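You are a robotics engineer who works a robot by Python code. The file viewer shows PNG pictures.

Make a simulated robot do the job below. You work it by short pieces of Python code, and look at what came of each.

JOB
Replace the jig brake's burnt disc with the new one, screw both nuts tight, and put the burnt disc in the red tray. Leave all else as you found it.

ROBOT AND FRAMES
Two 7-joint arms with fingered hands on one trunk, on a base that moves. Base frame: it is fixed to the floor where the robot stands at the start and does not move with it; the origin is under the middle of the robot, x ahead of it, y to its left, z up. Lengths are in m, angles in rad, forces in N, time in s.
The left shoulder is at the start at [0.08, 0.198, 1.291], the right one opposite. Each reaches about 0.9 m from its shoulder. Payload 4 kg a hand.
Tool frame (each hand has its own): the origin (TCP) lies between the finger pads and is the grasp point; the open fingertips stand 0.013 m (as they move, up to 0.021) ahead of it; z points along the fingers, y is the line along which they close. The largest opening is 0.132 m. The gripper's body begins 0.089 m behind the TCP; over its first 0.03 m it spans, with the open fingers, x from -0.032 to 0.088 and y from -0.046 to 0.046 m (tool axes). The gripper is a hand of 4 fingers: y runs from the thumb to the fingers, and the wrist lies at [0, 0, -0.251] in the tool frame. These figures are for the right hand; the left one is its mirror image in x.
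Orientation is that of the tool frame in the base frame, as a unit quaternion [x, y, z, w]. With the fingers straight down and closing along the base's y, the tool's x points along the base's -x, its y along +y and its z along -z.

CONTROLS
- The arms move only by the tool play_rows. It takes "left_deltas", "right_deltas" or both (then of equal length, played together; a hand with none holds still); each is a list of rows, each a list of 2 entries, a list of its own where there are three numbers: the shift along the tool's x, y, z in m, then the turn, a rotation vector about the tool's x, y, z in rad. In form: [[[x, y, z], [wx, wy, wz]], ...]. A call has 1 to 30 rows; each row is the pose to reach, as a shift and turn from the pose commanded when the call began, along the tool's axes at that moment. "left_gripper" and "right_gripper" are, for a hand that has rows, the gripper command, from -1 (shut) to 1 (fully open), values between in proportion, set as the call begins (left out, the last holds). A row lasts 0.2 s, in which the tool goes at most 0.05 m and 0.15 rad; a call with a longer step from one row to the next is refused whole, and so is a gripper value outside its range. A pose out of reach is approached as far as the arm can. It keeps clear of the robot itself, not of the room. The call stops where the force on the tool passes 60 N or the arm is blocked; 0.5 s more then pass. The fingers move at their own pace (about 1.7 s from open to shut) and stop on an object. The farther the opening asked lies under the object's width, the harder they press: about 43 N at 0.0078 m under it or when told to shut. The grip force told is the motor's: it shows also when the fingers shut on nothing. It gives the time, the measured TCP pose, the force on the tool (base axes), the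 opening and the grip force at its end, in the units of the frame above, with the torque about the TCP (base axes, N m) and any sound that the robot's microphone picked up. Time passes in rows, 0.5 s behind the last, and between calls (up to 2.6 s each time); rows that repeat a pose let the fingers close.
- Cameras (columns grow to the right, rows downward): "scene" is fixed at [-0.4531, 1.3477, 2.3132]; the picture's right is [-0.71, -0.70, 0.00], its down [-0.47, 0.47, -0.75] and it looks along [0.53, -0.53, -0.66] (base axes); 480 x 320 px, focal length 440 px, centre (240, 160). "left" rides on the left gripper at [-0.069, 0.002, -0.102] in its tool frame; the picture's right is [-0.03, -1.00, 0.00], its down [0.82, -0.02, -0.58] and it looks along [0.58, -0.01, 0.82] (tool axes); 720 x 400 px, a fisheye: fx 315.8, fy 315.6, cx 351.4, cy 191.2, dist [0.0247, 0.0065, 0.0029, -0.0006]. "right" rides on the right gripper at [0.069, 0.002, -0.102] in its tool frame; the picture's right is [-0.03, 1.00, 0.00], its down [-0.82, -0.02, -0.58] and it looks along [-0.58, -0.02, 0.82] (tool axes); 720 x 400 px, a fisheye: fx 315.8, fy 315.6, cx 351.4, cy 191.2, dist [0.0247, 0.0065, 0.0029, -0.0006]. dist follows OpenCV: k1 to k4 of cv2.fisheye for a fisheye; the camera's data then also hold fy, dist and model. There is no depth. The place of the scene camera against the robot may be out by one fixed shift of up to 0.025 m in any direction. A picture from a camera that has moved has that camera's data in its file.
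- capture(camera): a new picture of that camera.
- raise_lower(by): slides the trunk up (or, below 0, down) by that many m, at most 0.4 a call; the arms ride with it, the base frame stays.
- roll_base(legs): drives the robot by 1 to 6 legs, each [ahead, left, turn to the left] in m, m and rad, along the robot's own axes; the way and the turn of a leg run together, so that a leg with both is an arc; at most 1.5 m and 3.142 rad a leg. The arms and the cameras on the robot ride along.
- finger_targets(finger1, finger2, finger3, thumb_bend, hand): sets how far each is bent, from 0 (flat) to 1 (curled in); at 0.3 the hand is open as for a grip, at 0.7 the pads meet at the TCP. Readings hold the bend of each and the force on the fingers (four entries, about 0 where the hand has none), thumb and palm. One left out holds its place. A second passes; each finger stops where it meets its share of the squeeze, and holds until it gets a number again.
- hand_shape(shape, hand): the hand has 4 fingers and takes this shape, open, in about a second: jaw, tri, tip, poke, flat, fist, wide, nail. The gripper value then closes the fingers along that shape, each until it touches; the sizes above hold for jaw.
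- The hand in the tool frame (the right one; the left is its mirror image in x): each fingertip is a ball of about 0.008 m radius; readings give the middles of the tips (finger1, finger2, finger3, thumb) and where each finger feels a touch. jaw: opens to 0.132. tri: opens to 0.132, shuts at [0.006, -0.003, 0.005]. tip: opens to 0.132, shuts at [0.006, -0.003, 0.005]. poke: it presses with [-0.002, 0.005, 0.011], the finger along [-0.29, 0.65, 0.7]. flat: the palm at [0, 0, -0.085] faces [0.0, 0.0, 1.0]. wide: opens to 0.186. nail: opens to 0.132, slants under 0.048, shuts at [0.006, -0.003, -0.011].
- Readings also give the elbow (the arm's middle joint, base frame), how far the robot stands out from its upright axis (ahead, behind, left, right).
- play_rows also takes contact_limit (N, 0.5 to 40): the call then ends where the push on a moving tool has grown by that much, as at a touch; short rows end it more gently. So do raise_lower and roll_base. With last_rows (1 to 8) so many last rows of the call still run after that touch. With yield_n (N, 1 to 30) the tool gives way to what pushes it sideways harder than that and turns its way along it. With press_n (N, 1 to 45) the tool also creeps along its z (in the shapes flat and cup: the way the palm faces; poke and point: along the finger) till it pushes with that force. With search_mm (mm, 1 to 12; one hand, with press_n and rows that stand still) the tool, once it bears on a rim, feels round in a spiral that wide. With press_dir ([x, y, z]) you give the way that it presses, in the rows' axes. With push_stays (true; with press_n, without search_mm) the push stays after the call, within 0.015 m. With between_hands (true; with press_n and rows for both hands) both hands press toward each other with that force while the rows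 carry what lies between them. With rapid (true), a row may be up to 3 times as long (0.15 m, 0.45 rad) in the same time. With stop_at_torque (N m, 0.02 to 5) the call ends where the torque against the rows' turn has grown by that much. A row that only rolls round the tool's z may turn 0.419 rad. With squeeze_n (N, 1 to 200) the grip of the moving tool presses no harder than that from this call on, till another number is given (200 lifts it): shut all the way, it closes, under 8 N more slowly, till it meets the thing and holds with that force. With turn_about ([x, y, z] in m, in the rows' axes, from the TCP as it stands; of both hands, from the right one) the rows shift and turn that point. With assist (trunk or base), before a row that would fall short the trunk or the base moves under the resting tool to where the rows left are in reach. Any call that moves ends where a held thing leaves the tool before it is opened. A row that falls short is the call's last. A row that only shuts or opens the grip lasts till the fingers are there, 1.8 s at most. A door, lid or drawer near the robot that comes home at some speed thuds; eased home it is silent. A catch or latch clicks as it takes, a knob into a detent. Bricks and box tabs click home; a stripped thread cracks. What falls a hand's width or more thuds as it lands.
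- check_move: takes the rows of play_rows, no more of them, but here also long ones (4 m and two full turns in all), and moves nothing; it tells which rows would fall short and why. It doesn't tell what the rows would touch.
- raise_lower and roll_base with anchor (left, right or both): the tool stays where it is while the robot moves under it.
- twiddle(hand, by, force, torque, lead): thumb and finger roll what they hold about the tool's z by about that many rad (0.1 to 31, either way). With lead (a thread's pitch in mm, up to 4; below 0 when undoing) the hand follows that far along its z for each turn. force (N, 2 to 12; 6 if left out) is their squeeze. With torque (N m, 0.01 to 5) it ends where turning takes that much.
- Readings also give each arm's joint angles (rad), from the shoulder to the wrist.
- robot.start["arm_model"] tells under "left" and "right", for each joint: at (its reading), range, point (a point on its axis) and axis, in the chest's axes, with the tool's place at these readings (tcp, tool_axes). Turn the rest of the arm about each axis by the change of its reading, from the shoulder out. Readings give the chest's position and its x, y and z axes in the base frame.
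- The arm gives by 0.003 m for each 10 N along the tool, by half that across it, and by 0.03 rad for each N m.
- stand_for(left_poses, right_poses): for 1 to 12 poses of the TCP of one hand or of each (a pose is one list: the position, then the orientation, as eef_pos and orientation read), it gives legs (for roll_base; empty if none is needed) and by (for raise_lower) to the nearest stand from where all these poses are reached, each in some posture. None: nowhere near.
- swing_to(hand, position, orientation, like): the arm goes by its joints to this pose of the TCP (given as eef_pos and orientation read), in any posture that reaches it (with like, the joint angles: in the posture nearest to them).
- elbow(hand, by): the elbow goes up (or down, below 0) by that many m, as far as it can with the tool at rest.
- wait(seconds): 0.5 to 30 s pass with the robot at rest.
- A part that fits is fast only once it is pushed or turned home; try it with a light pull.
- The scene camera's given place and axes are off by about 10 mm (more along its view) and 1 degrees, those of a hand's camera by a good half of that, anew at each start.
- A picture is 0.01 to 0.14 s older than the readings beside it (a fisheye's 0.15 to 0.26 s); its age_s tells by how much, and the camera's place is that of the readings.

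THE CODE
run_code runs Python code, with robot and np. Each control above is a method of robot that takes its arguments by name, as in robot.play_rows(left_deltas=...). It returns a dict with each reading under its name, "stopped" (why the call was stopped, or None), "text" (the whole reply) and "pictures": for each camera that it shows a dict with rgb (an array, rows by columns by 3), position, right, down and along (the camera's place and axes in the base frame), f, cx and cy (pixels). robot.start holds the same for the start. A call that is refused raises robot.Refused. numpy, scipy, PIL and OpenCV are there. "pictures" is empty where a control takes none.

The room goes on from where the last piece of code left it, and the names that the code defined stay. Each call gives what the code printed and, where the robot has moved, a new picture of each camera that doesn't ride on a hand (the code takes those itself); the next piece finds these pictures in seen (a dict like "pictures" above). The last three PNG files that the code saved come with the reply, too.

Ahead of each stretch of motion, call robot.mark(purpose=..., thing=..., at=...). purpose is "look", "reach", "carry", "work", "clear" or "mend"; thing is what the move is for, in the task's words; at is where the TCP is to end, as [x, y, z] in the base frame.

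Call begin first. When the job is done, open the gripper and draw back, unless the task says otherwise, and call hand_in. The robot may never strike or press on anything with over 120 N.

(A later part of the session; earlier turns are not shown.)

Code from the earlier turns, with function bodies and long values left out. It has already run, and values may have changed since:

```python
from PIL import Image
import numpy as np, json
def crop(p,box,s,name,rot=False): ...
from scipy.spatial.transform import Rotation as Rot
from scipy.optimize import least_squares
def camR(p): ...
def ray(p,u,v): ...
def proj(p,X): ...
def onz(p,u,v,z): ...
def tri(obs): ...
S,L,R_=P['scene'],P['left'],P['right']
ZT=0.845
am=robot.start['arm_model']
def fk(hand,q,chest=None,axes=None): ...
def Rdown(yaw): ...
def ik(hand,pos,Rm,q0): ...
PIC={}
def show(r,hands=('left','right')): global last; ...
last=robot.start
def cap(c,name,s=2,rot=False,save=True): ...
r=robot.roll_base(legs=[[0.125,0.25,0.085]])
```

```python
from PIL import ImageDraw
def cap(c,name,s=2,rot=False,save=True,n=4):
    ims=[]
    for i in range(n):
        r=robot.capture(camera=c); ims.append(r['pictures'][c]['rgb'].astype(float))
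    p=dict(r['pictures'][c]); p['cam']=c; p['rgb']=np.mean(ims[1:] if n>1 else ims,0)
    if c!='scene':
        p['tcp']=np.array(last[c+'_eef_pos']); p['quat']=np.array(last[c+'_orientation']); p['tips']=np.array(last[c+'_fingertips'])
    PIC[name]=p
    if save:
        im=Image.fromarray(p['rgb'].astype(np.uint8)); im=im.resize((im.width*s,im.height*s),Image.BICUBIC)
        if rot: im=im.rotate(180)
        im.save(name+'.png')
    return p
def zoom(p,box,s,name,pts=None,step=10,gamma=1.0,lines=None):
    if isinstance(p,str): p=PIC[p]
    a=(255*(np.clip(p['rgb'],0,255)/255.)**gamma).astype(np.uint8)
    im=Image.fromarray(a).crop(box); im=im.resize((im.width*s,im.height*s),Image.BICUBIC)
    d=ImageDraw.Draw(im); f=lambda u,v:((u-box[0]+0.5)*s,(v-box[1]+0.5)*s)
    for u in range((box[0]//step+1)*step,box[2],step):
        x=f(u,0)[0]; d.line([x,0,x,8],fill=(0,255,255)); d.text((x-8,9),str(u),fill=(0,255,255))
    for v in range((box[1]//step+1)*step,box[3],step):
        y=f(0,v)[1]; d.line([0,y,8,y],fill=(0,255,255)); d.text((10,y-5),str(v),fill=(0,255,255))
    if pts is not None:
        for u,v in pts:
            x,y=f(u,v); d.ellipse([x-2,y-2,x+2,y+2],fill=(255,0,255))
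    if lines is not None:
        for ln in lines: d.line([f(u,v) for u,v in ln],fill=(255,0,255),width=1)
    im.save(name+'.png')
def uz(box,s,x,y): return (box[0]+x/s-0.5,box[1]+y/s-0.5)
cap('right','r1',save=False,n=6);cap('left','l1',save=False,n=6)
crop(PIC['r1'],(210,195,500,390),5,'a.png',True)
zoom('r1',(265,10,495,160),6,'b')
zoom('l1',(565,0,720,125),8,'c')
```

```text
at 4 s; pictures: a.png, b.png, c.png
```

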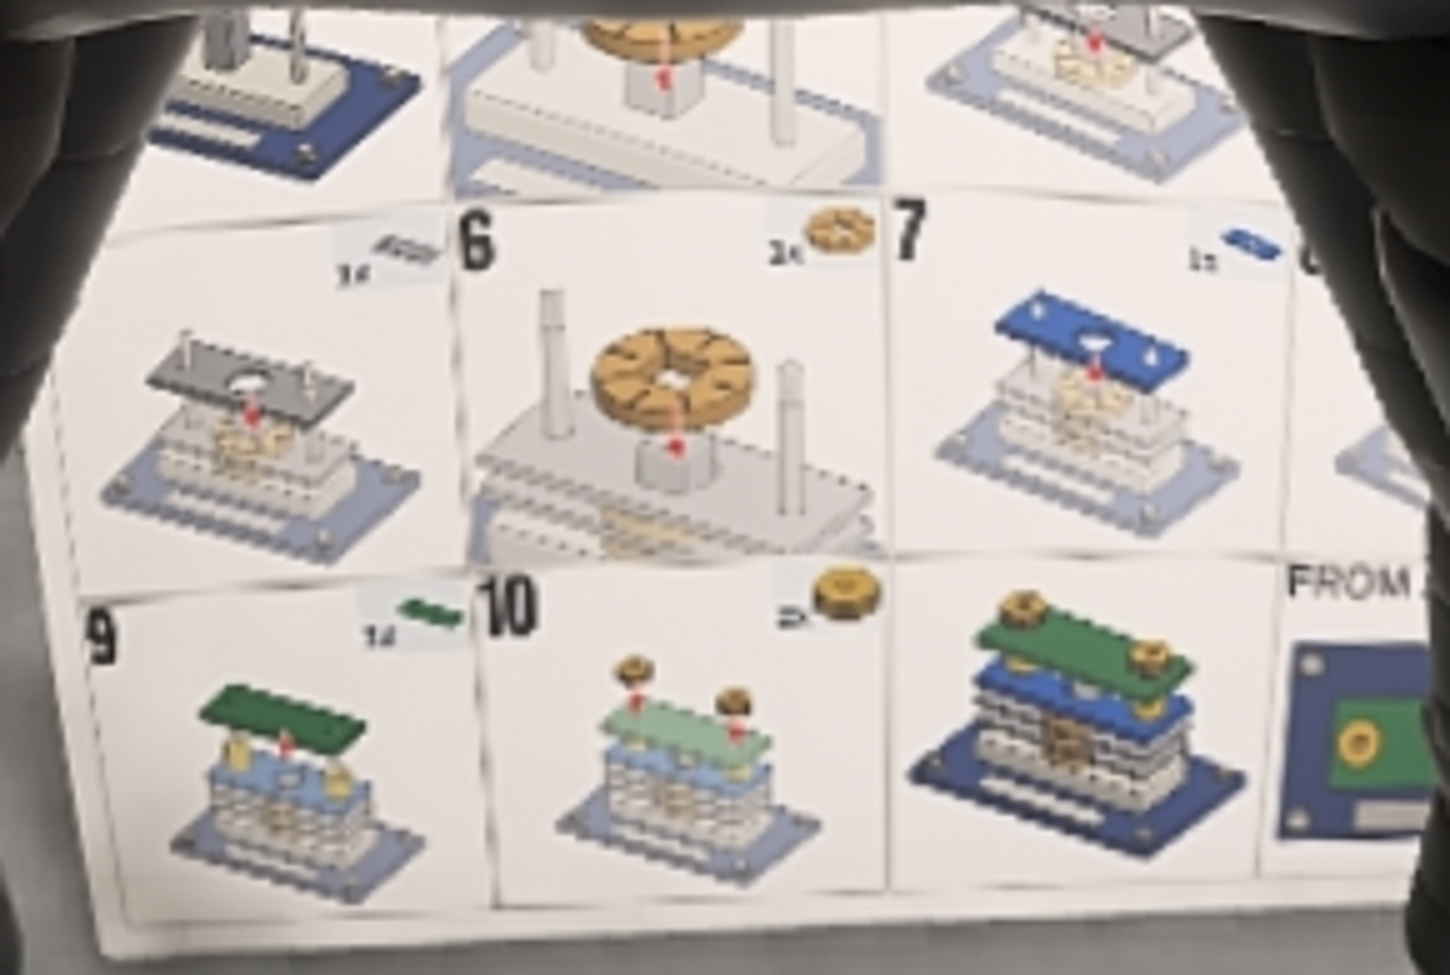

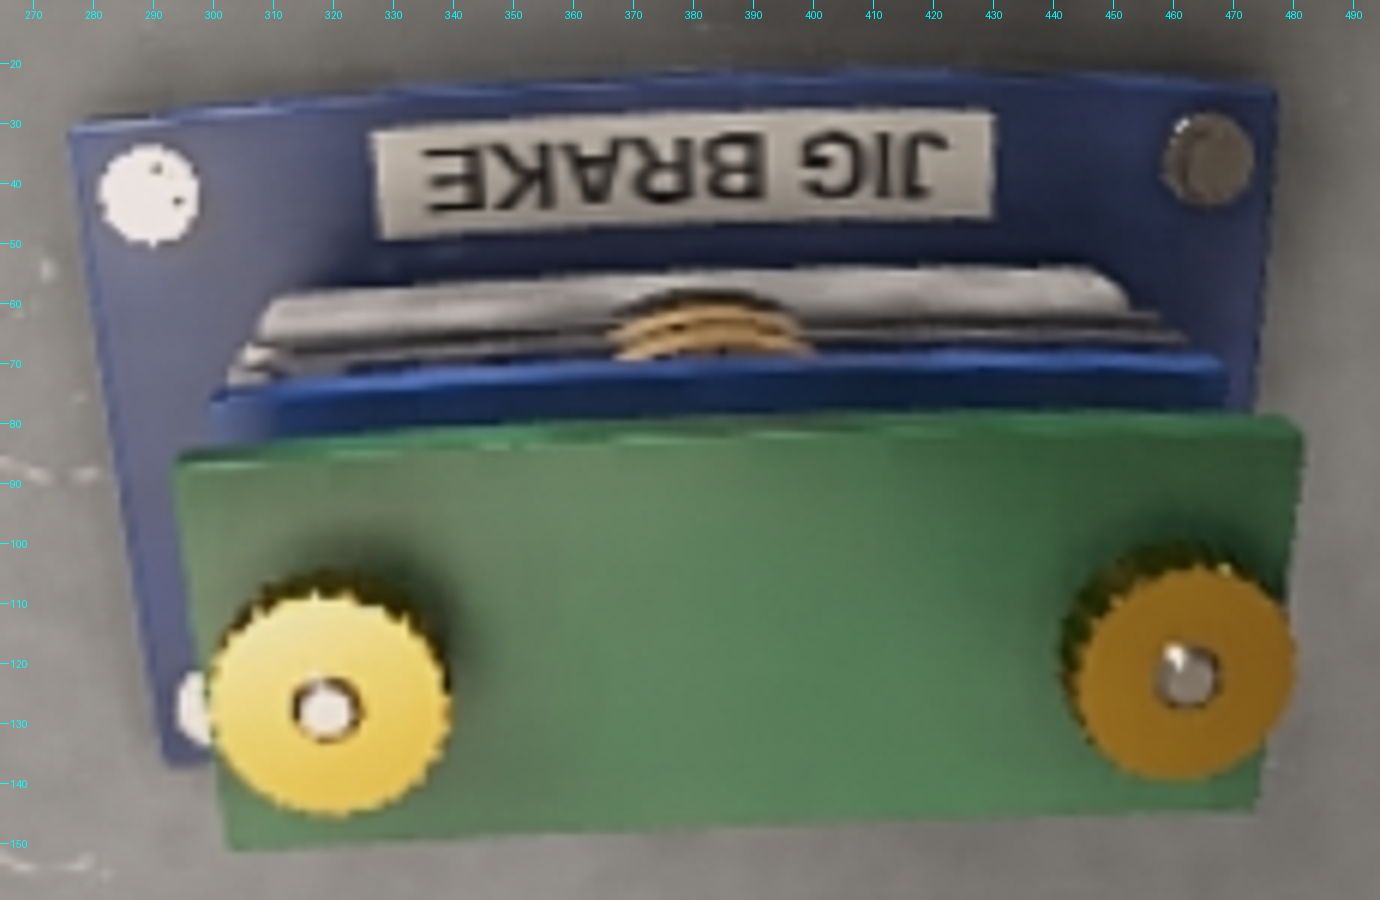

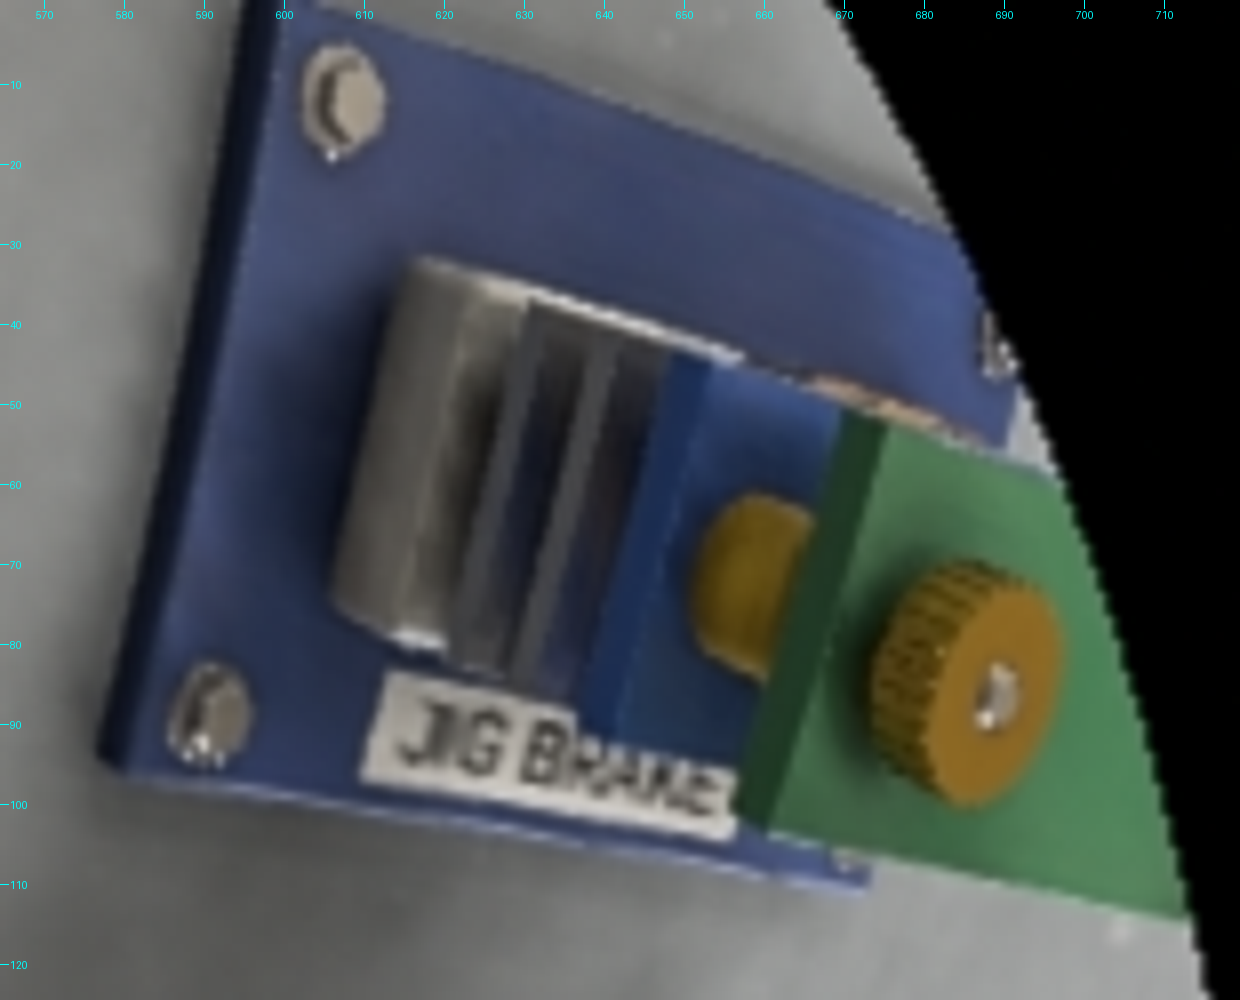

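```python
b1=(265,10,495,160); c1=(565,0,720,125)
r0,r1,l0,l1=PIC['r0'],PIC['r1'],PIC['l0'],PIC['l1']
B0=lambda x,y:(720-x/5-0.5,400-y/5-0.5)
OBS={}
def ob(n,pic,uv): OBS.setdefault(n,{})[pic]=tuple(uv)
ob('studR','r1',uz(b1,6,327,712)); ob('studR','r0',B0(385,565))
ob('studL','r1',uz(b1,6,1189,678)); ob('studL','r0',B0(84,678)); ob('studL','l1',uz(c1,8,1000,696))
ob('gNR','r1',uz(b1,6,175,462)); ob('gNR','r0',B0(440,705))
ob('gNL','r1',uz(b1,6,1304,432)); ob('gNL','r0',B0(25,822)); ob('gNL','l1',uz(c1,8,768,832))
ob('gFL','r1',uz(b1,6,1255,810)); ob('gFL','l1',uz(c1,8,888,422))
ob('gFR','r1',uz(b1,6,228,851)); ob('gFR','r0',B0(547,524))
ob('bNL','r1',uz(b1,6,1278,92)); ob('bNL','r0',B0(166,1202)); ob('bNL','l1',uz(c1,8,128,778))
ob('lab1','r1',uz(b1,6,993,110)); ob('lab1','r0',B0(284,1168)); ob('lab1','l1',uz(c1,8,360,779))
ob('lab2','r1',uz(b1,6,994,217)); ob('lab2','r0',B0(308,1105)); ob('lab2','l1',uz(c1,8,386,671))
ob('lab3','r1',uz(b1,6,371,132)); ob('lab3','r0',B0(578,1130)); ob('lab3','l1',uz(c1,8,733,839))
ob('lab4','r1',uz(b1,6,381,239)); ob('lab4','r0',B0(592,1066))
H=lambda x,y:(x/2-0.5,y/2-0.5)
ob('tabL','l0',H(85,292)); ob('tabL','l1',H(563,302))
ob('rail1','l0',H(152,125)); ob('rail1','l1',H(773,187));ob('rail1','r1',H(1288,82))
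ob('rail2','l0',H(77,162)); ob('rail2','l1',H(649,190));ob('rail2','r1',H(1346,98))
ob('scr1','r0',H(918,365)); ob('scr1','r1',H(357,100))
ob('trayNR','r0',H(498,512)); ob('trayNR','r1',H(104,234))
ob('trayFR','r0',H(562,634)); ob('trayFR','r1',H(168,375))
for n,o in OBS.items():
    print(n,tri([(PIC[k],*uv) for k,uv in o.items()]), tri([(PIC[k],*uv) for k,uv in o.items() if k[0]=='r'])[0] if 'r0' in o else '')
print(onz(r1,*H(960,398),0.845),onz(r1,*H(440,416),0.845))
```

```text
studR (array([0.5825, 0.3489, 0.9647]), [0.0001, 0.0001]) [0.5825 0.3489 0.9647]
studL (array([0.5712, 0.4505, 0.9665]), [0.002, 0.0017, 0.0033]) [0.5706 0.4522 0.9645]
gNR (array([0.558 , 0.3279, 0.9474]), [0.0006, 0.0006]) [0.558  0.3279 0.9474]
gNL (array([0.5428, 0.4645, 0.9524]), [0.0025, 0.0007, 0.0026]) [0.5419 0.4653 0.9514]
gFL (array([0.5953, 0.4714, 0.9521]), [0.0023, 0.0023]) 
gFR (array([0.611 , 0.3342, 0.9482]), [0.0, 0.0]) [0.611  0.3342 0.9482]
bNL (array([0.5057, 0.4893, 0.8585]), [0.0023, 0.0015, 0.0031]) [0.5047 0.4914 0.8564]
lab1 (array([0.5167, 0.4419, 0.8587]), [0.0024, 0.0016, 0.0037]) [0.5153 0.4433 0.8569]
lab2 (array([0.5344, 0.4447, 0.8583]), [0.0023, 0.0016, 0.0036]) [0.5331 0.446  0.8567]
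lab3 (array([0.5294, 0.343 , 0.8577]), [0.0028, 0.0025, 0.0051]) [0.5274 0.3441 0.8557]
lab4 (array([0.5441, 0.3468, 0.8567]), [0.0007, 0.0007]) [0.5441 0.3468 0.8567]
tabL (array([0.3798, 0.8329, 0.8445]), [0.0014, 0.0014]) 
rail1 (array([0.4651, 0.7223, 0.8548]), [0.0019, 0.0016, 0.0012]) 
rail2 (array([0.4568, 0.7859, 0.8546]), [0.0023, 0.0011, 0.0017]) 
scr1 (array([0.5432, 0.1791, 0.8447]), [0.0003, 0.0003]) [0.5432 0.1791 0.8447]
trayNR (array([ 0.6011, -0.0228,  0.8789]), [0.0005, 0.0005]) [ 0.6011 -0.0228  0.8789]
trayFR (array([ 0.7142, -0.0123,  0.8769]), [0.0004, 0.0004]) [ 0.7142 -0.0123  0.8769]
[0.7219 0.5537 0.845 ] [0.7596 0.1979 0.845 ]
at 4 s; pictures: none, as the robot has not moved
```

```python
TH=0.116; B=np.array([0.5765,0.4005]); U=np.array([np.cos(TH),np.sin(TH)]); V=np.array([-np.sin(TH),np.cos(TH)])
def W(u,v,z): return np.r_[B+u*U+v*V,z]
def uv(X): d=np.array(X)[:2]-B; return np.array([d@U,d@V,X[2]])
def pose(h): return np.array(last[h+'_eef_pos'],float),Rot.from_quat(last[h+'_orientation']).as_matrix()
def yaw_of(Rm): return np.arctan2(-Rm[1,0],-Rm[0,0])
def torows(h,poses):
    p0,R0=pose(h)
    return [[(R0.T@(p-p0)).tolist(),Rot.from_matrix(R0.T@Rm).as_rotvec().tolist()] for p,Rm in poses]
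def path(h,wps,R1=None,n=None,step=0.035,rr=0.03,dyaw=None,turn=(0,1)):
    # flowing path through waypoints, corners rounded by rr, eased at both ends
    p0,R0=pose(h); pts=[p0]+[np.array(w,float) for w in wps]
    dense=[pts[0]]
    for i in range(1,len(pts)-1):
        a,b,c=pts[i-1],pts[i],pts[i+1]; r_=rr[i-1] if isinstance(rr,(list,tuple)) else rr
        r1_=min(r_,np.linalg.norm(b-a)*(0.5 if i>1 else 0.9)); r2_=min(r_,np.linalg.norm(c-b)*(0.5 if i<len(pts)-2 else 0.9))
        s=b+(a-b)/max(np.linalg.norm(a-b),1e-9)*r1_; e=b+(c-b)/max(np.linalg.norm(c-b),1e-9)*r2_
        for t in np.linspace(0,1,12): dense.append((1-t)**2*s+2*t*(1-t)*b+t*t*e)
    dense.append(pts[-1]); dense=np.array(dense)
    s=np.r_[0,np.cumsum(np.linalg.norm(np.diff(dense,axis=0),axis=1))]
    if R1 is None: R1=R0
    if dyaw is None: rv=Rot.from_matrix(R0.T@R1).as_rotvec(); ang=np.linalg.norm(rv)
    else: rv=Rot.from_matrix(R0.T@Rot.from_euler('z',-dyaw).as_matrix()@R1).as_rotvec(); ang=abs(dyaw)
    if n is None: n=int(max(2,np.ceil(1.3*s[-1]/step),np.ceil(1.3*ang/(turn[1]-turn[0])/0.14)))
    t=np.linspace(0,1,401); vel=np.clip(np.minimum(t,1-t)/0.22,0,1); prof=np.cumsum(vel); prof=(prof-prof[0])/(prof[-1]-prof[0])
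    out=[]
    for k in range(1,n+1):
        f=np.interp(k/n,t,prof); g=np.clip((f-turn[0])/(turn[1]-turn[0]),0,1)
        p=np.array([np.interp(f*s[-1],s,dense[:,j]) for j in range(3)])
        Rm=R0@Rot.from_rotvec(rv*g).as_matrix()
        if dyaw is not None: Rm=Rot.from_euler('z',dyaw*g).as_matrix()@Rm
        out.append((p,Rm))
    return out
def show(r,hands=('left','right')):
    global last
    last=r
    print('t',r['time'],'stopped',r['stopped'],'chest z',r['chest position'][2])
    for h in hands:
        p,Rm=pose(h)
        print(h,'uvz',uv(p),'yaw %.3f'%(yaw_of(Rm)-TH),'z',Rm[:2,2],'F',r[h+'_force'],'T',r[h+'_ft_torque'],'w',r[h+'_grip_width'],'gf',r[h+'_grasp_force'],'ff',r[h+'_finger forces'],'q',r[h+'_joint angles'])
    extra=[l for l in r['text'].split('\n') if not l.startswith(('left_','right_','time','trunk travel','robot x','stands out','chest '))]
    if extra: print('  >>',' | '.join(extra))
def play(L=None,R=None,hands=None,**kw):
    a={}
    if L is not None and R is not None:
        n=max(len(L),len(R)); L=L+[L[-1]]*(n-len(L)); R=R+[R[-1]]*(n-len(R))
    if L is not None: a['left_deltas']=torows('left',L)
    if R is not None: a['right_deltas']=torows('right',R)
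    r=robot.play_rows(**a,**kw); show(r,hands or [h for h,x in (('left',L),('right',R)) if x is not None]); return r
def check(L=None,R=None):
    a={}
    if L is not None and R is not None:
        n=max(len(L),len(R)); L=L+[L[-1]]*(n-len(L)); R=R+[R[-1]]*(n-len(R))
    if L is not None: a['left_deltas']=torows('left',L)
    if R is not None: a['right_deltas']=torows('right',R)
    print(robot.check_move(**a)['text'])
RW=Rdown(TH+np.pi/2)
robot.mark(purpose='reach',thing='the nuts of the jig brake',at=[0.641,0.406,1.07])
r=robot.roll_base(legs=[[0.0924,0.0157,0.032]]); show(r); print(r['robot x, y, heading'])
cap('right','r2');cap('left','l2')
Lp=path('left',[W(0.03,0.30,1.035)],Rdown(TH-0.75*np.pi),n=22)
Rp=path('right',[W(0.0,-0.052,1.03)],RW,n=22)
check(Lp,Rp)
```

```text
t 6.2 stopped None chest z 1.377
left uvz [0.0405 0.3953 1.0696] yaw -0.002 z [-0.0039 -0.0022] F [0.0, -0.1, -0.1] T [-0.01, -0.01, 0.02] w 0.1319 gf 0.0 ff [0.0, 0.0, 0.1, 0.0, 0.0, 0.0] q [0.682, -0.122, 1.496, 0.686, 1.855, 2.852, 2.742]
right uvz [0.0688 0.0006 1.0705] yaw 0.002 z [-0.0039 -0.0022] F [-0.1, 0.2, -0.9] T [-0.02, -0.01, -0.04] w 0.1319 gf 0.1 ff [0.0, 0.0, 0.0, 0.0, 0.1, 0.0] q [-0.642, 0.017, 1.361, 0.677, 1.859, 2.848, 0.93]
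[0.2068, 0.2777, 0.116]
every row is in reach
left fingertips at the last pose, as now bent (base frame): [[0.616, 0.64, 1.032], [0.638, 0.669, 1.032], [0.522, 0.76, 1.032], [0.5, 0.732, 1.032]]
right fingertips at the last pose, as now bent (base frame): [[0.509, 0.321, 1.025], [0.505, 0.357, 1.025], [0.652, 0.373, 1.026], [0.656, 0.338, 1.026]]
at 6 s; pictures: scene, r2.png, l2.png
```

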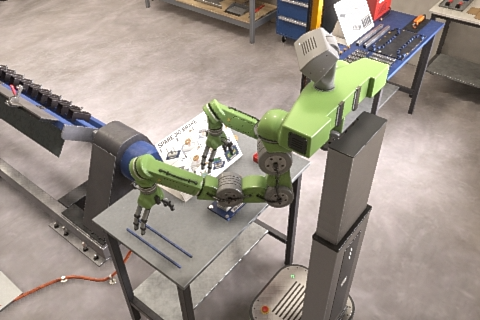

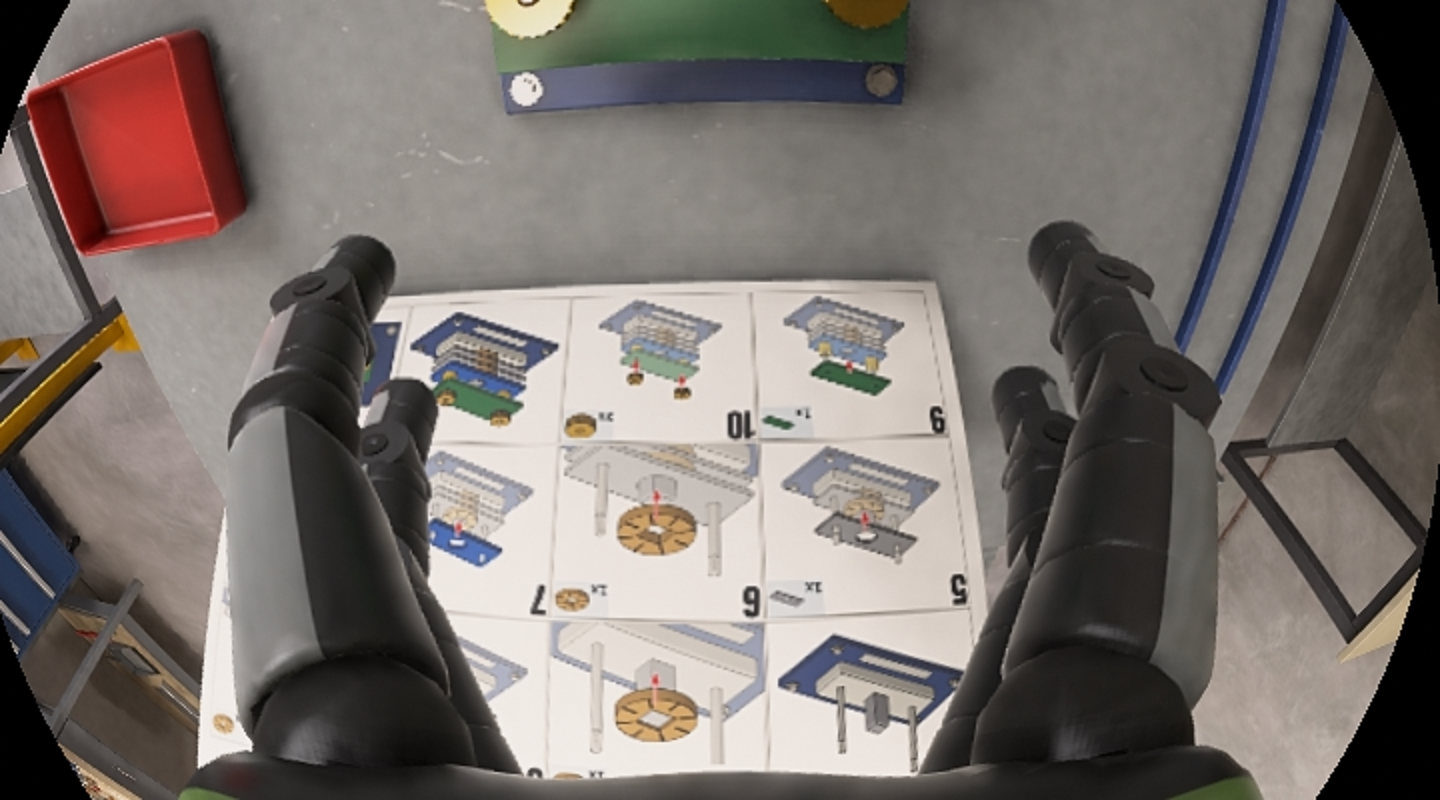

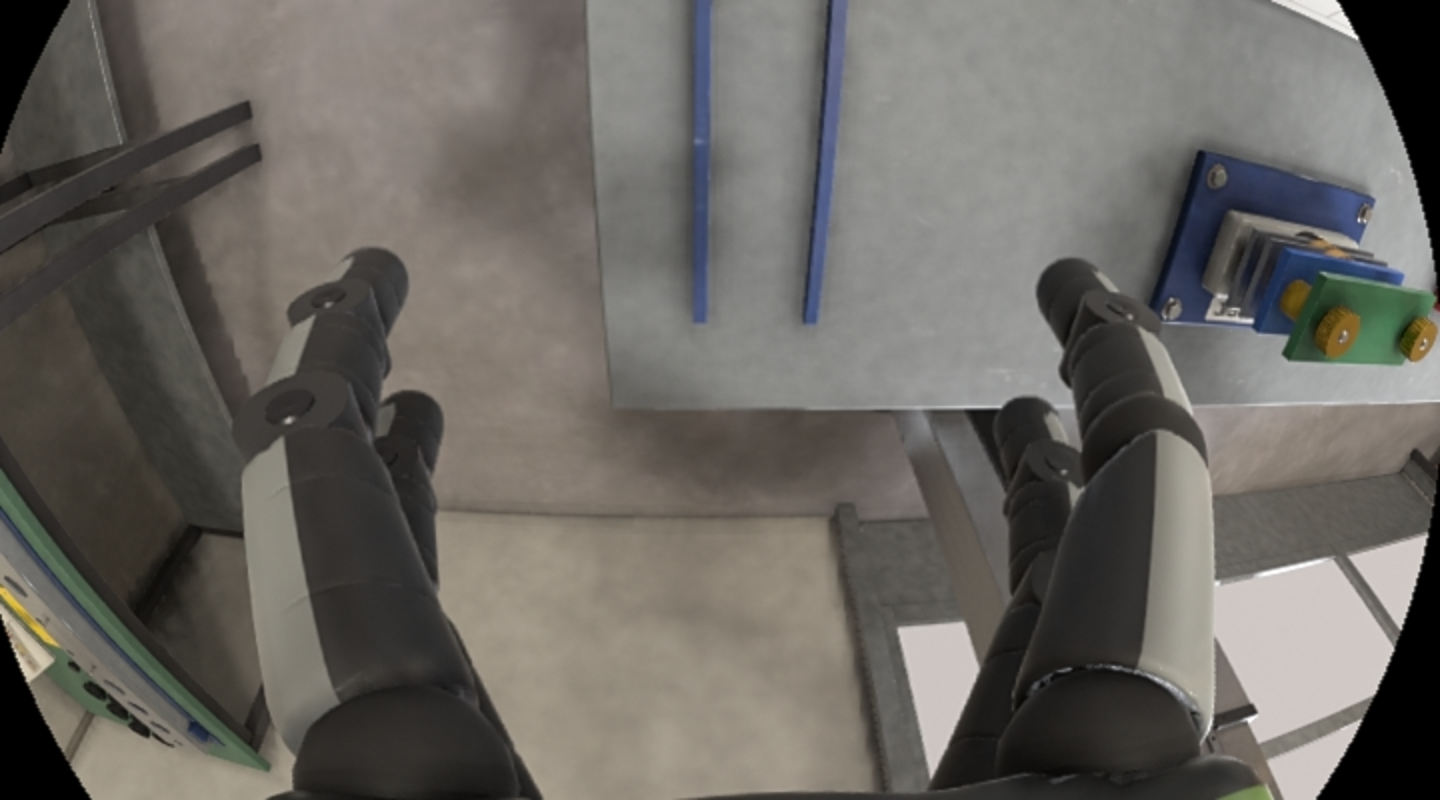

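```python
G=lambda w: float(np.clip(w/0.066-1,-1,1))
robot.mark(purpose='reach',thing='right nut',at=W(0,-0.052,1.02).tolist())
r=robot.hand_shape(shape='tip',hand='right'); show(r,['right']); print(r['right_fingertips'])
Lp=path('left',[W(0.03,0.30,1.035)],Rdown(TH-0.75*np.pi),n=22)
Rp=path('right',[W(0.0,-0.052,1.02)],RW,n=22)
r=play(Lp,Rp,right_gripper=G(0.05)); print(r['right_fingertips'],r['right_bend'])
cap('right','r3');cap('left','l3')
```

```text
t 7.1 stopped None chest z 1.3768
right uvz [ 0.0665 -0.0007  1.0709] yaw 0.002 z [-0.002  -0.0001] F [0.5, 0.0, -0.8] T [0.01, 0.0, 0.0] w 0.1319 gf 0.0 ff [0.0, 0.0, 0.0, 0.0, 0.0, 0.1] q [-0.642, 0.019, 1.36, 0.679, 1.859, 2.847, 0.93]
[[0.0183, 0.0739, 0.0047], [-0.0177, 0.0737, 0.005], [-0.0182, -0.0737, 0.0041], [0.0173, -0.0741, 0.0056]]
t 12.6 stopped None chest z 1.3743
left uvz [0.0303 0.2998 1.0373] yaw -2.357 z [-0.0001 -0.0045] F [-0.5, -0.1, -0.1] T [0.0, 0.0, -0.01] w 0.1319 gf 0.0 ff [0.1, 0.0, 0.0, 0.0, 0.0, 0.1] q [0.499, -0.511, 1.681, 0.822, 2.04, 2.646, 0.756]
right uvz [ 0.0007 -0.0528  1.0194] yaw 1.565 z [ 0.0003 -0.0056] F [0.0, -0.6, -0.8] T [-0.02, -0.04, -0.01] w 0.0505 gf 0.0 ff [0.0, 0.0, 0.0, 0.0, 0.0, 0.0] q [-0.639, -0.497, 1.574, 0.92, 2.028, 2.655, -0.466]
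  >> left joints allow a turn about the tool's z of: [3.665, -2.443] | right joints allow a turn about the tool's z of: [3.665, -2.618]
[[0.0178, 0.0329, 0.0058], [-0.0177, 0.0325, 0.006], [-0.0178, -0.033, 0.0065], [0.018, -0.0332, 0.0051]] [0.55, 0.55, 0.55, 0.54]
at 13 s; pictures: scene, r3.png, l3.png
```

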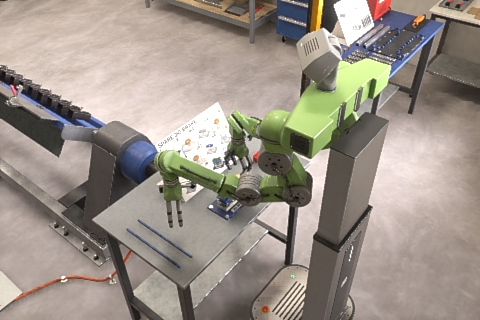

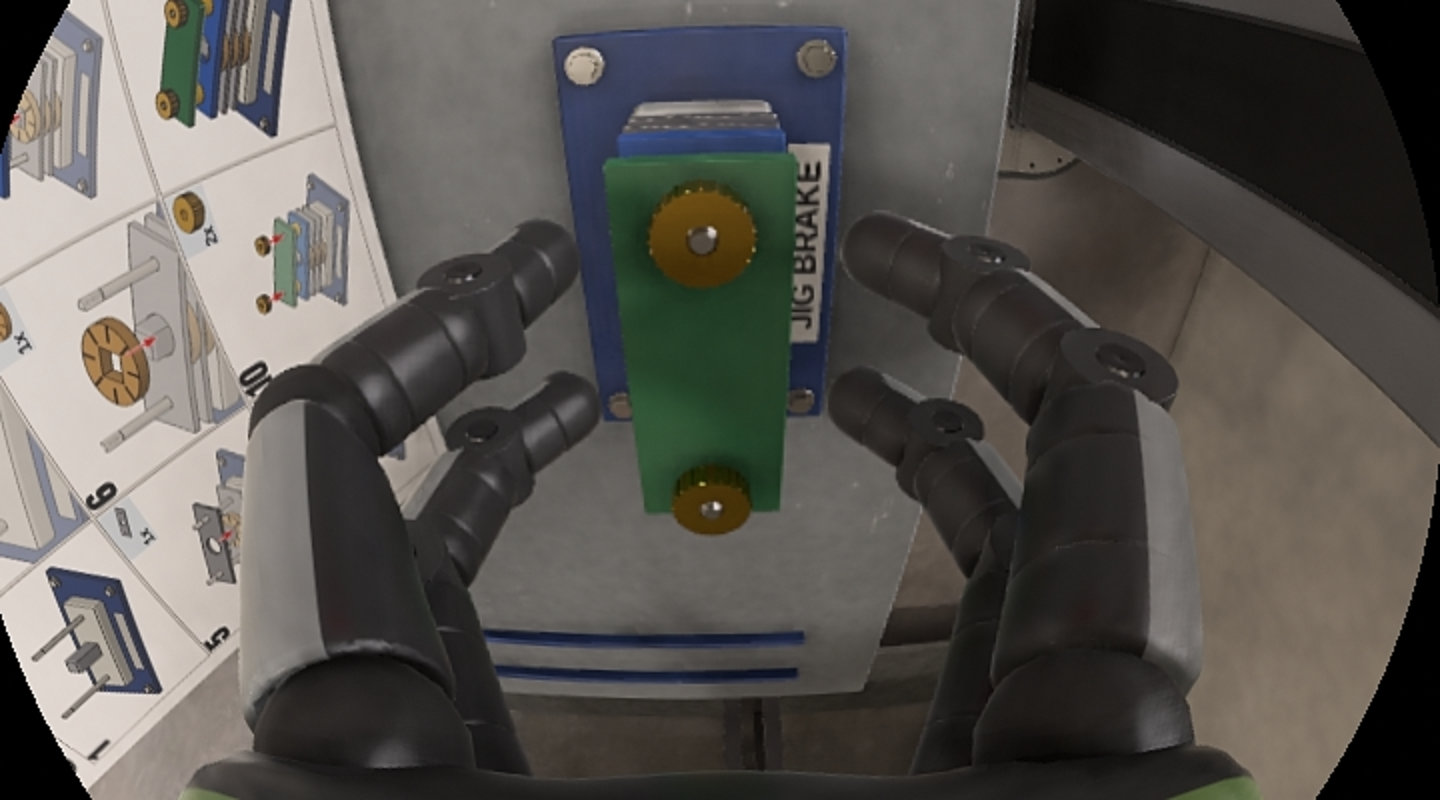

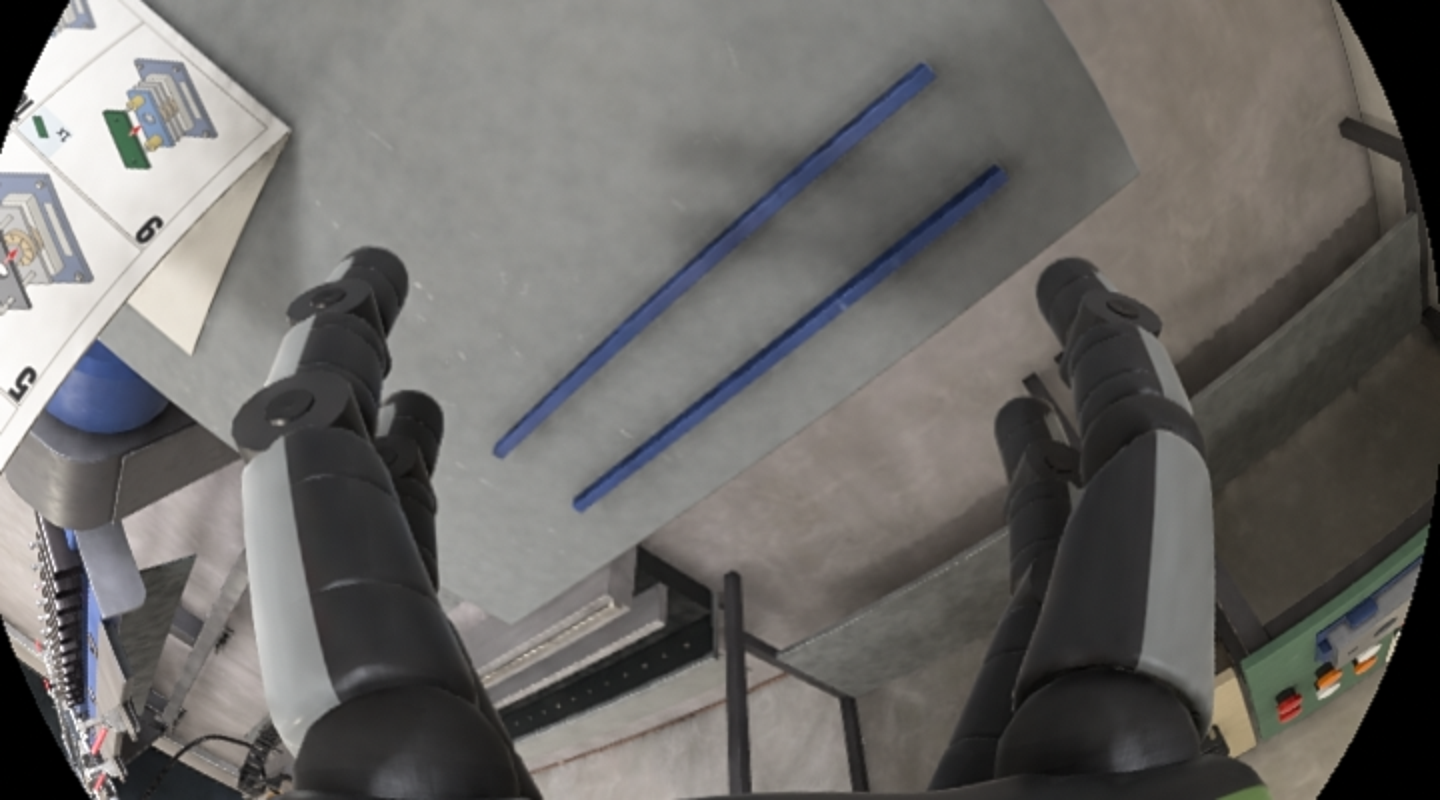

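```python
r3=PIC['r3']
def tipcircle(p,c,rad=0.008,n=40):
    # silhouette of a ball, c in tool frame
    Rm=Rot.from_quat(p['quat']).as_matrix(); X=p['tcp']+Rm@np.array(c)
    d=X-p['position']; D=np.linalg.norm(d); d/=D; a=np.cross(d,[0.3,0.5,0.8]); a/=np.linalg.norm(a); b=np.cross(d,a)
    s=rad/D; t=np.linspace(0,2*np.pi,n)
    return proj(p,p['position']+np.sqrt(1-s*s)*d+s*(np.outer(np.cos(t),a)+np.outer(np.sin(t),b)))
b3=(240,5,470,150); b4=(240,150,470,280)
ls=[tipcircle(r3,[sx*0.018,sy*0.033,0.0058]) for sx in (1,-1) for sy in (1,-1)]
zoom('r3',b3,6,'a',lines=ls,gamma=0.7); zoom('r3',b4,6,'b',lines=ls,gamma=0.7)
c2=(570,65,720,195); zoom('l2',c2,8,'c',gamma=0.8)
for k in ['r0','r1','r2','r3','l0','l1','l2','l3']:
    p=PIC[k]; Rm=Rot.from_quat(p['quat']).as_matrix(); print(k,Rm.T@(p['position']-p['tcp']),Rm.T@p['along'],Rm.T@p['right'])
```

```text
r0 [ 0.0678  0.0031 -0.1016] [-0.5792 -0.0131  0.8151] [-0.0249  0.9997 -0.0017]
r1 [ 0.0668  0.0021 -0.1001] [-0.5797 -0.0145  0.8147] [-0.0266  0.9996 -0.0011]
r2 [ 0.0671  0.0018 -0.101 ] [-0.5775 -0.0163  0.8163] [-0.0271  0.9997  0.0008]
r3 [ 0.069   0.0009 -0.1029] [-0.5802 -0.0159  0.8143] [-0.0258  0.9996  0.0013]
l0 [-0.0687  0.0025 -0.102 ] [ 0.5765 -0.0137  0.817 ] [-0.0234 -0.9998 -0.0002]
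l1 [-0.0669  0.0017 -0.1012] [ 0.5773 -0.015   0.8164] [-0.0256 -0.9997 -0.0002]
l2 [-0.0679  0.0028 -0.1016] [ 0.5771 -0.0169  0.8166] [-0.0278 -0.9996 -0.001 ]
l3 [-0.0692  0.0009 -0.1009] [ 0.579  -0.0165  0.8151] [-0.0273 -0.9997 -0.0009]
at 13 s; pictures: a.png, b.png, c.png
```

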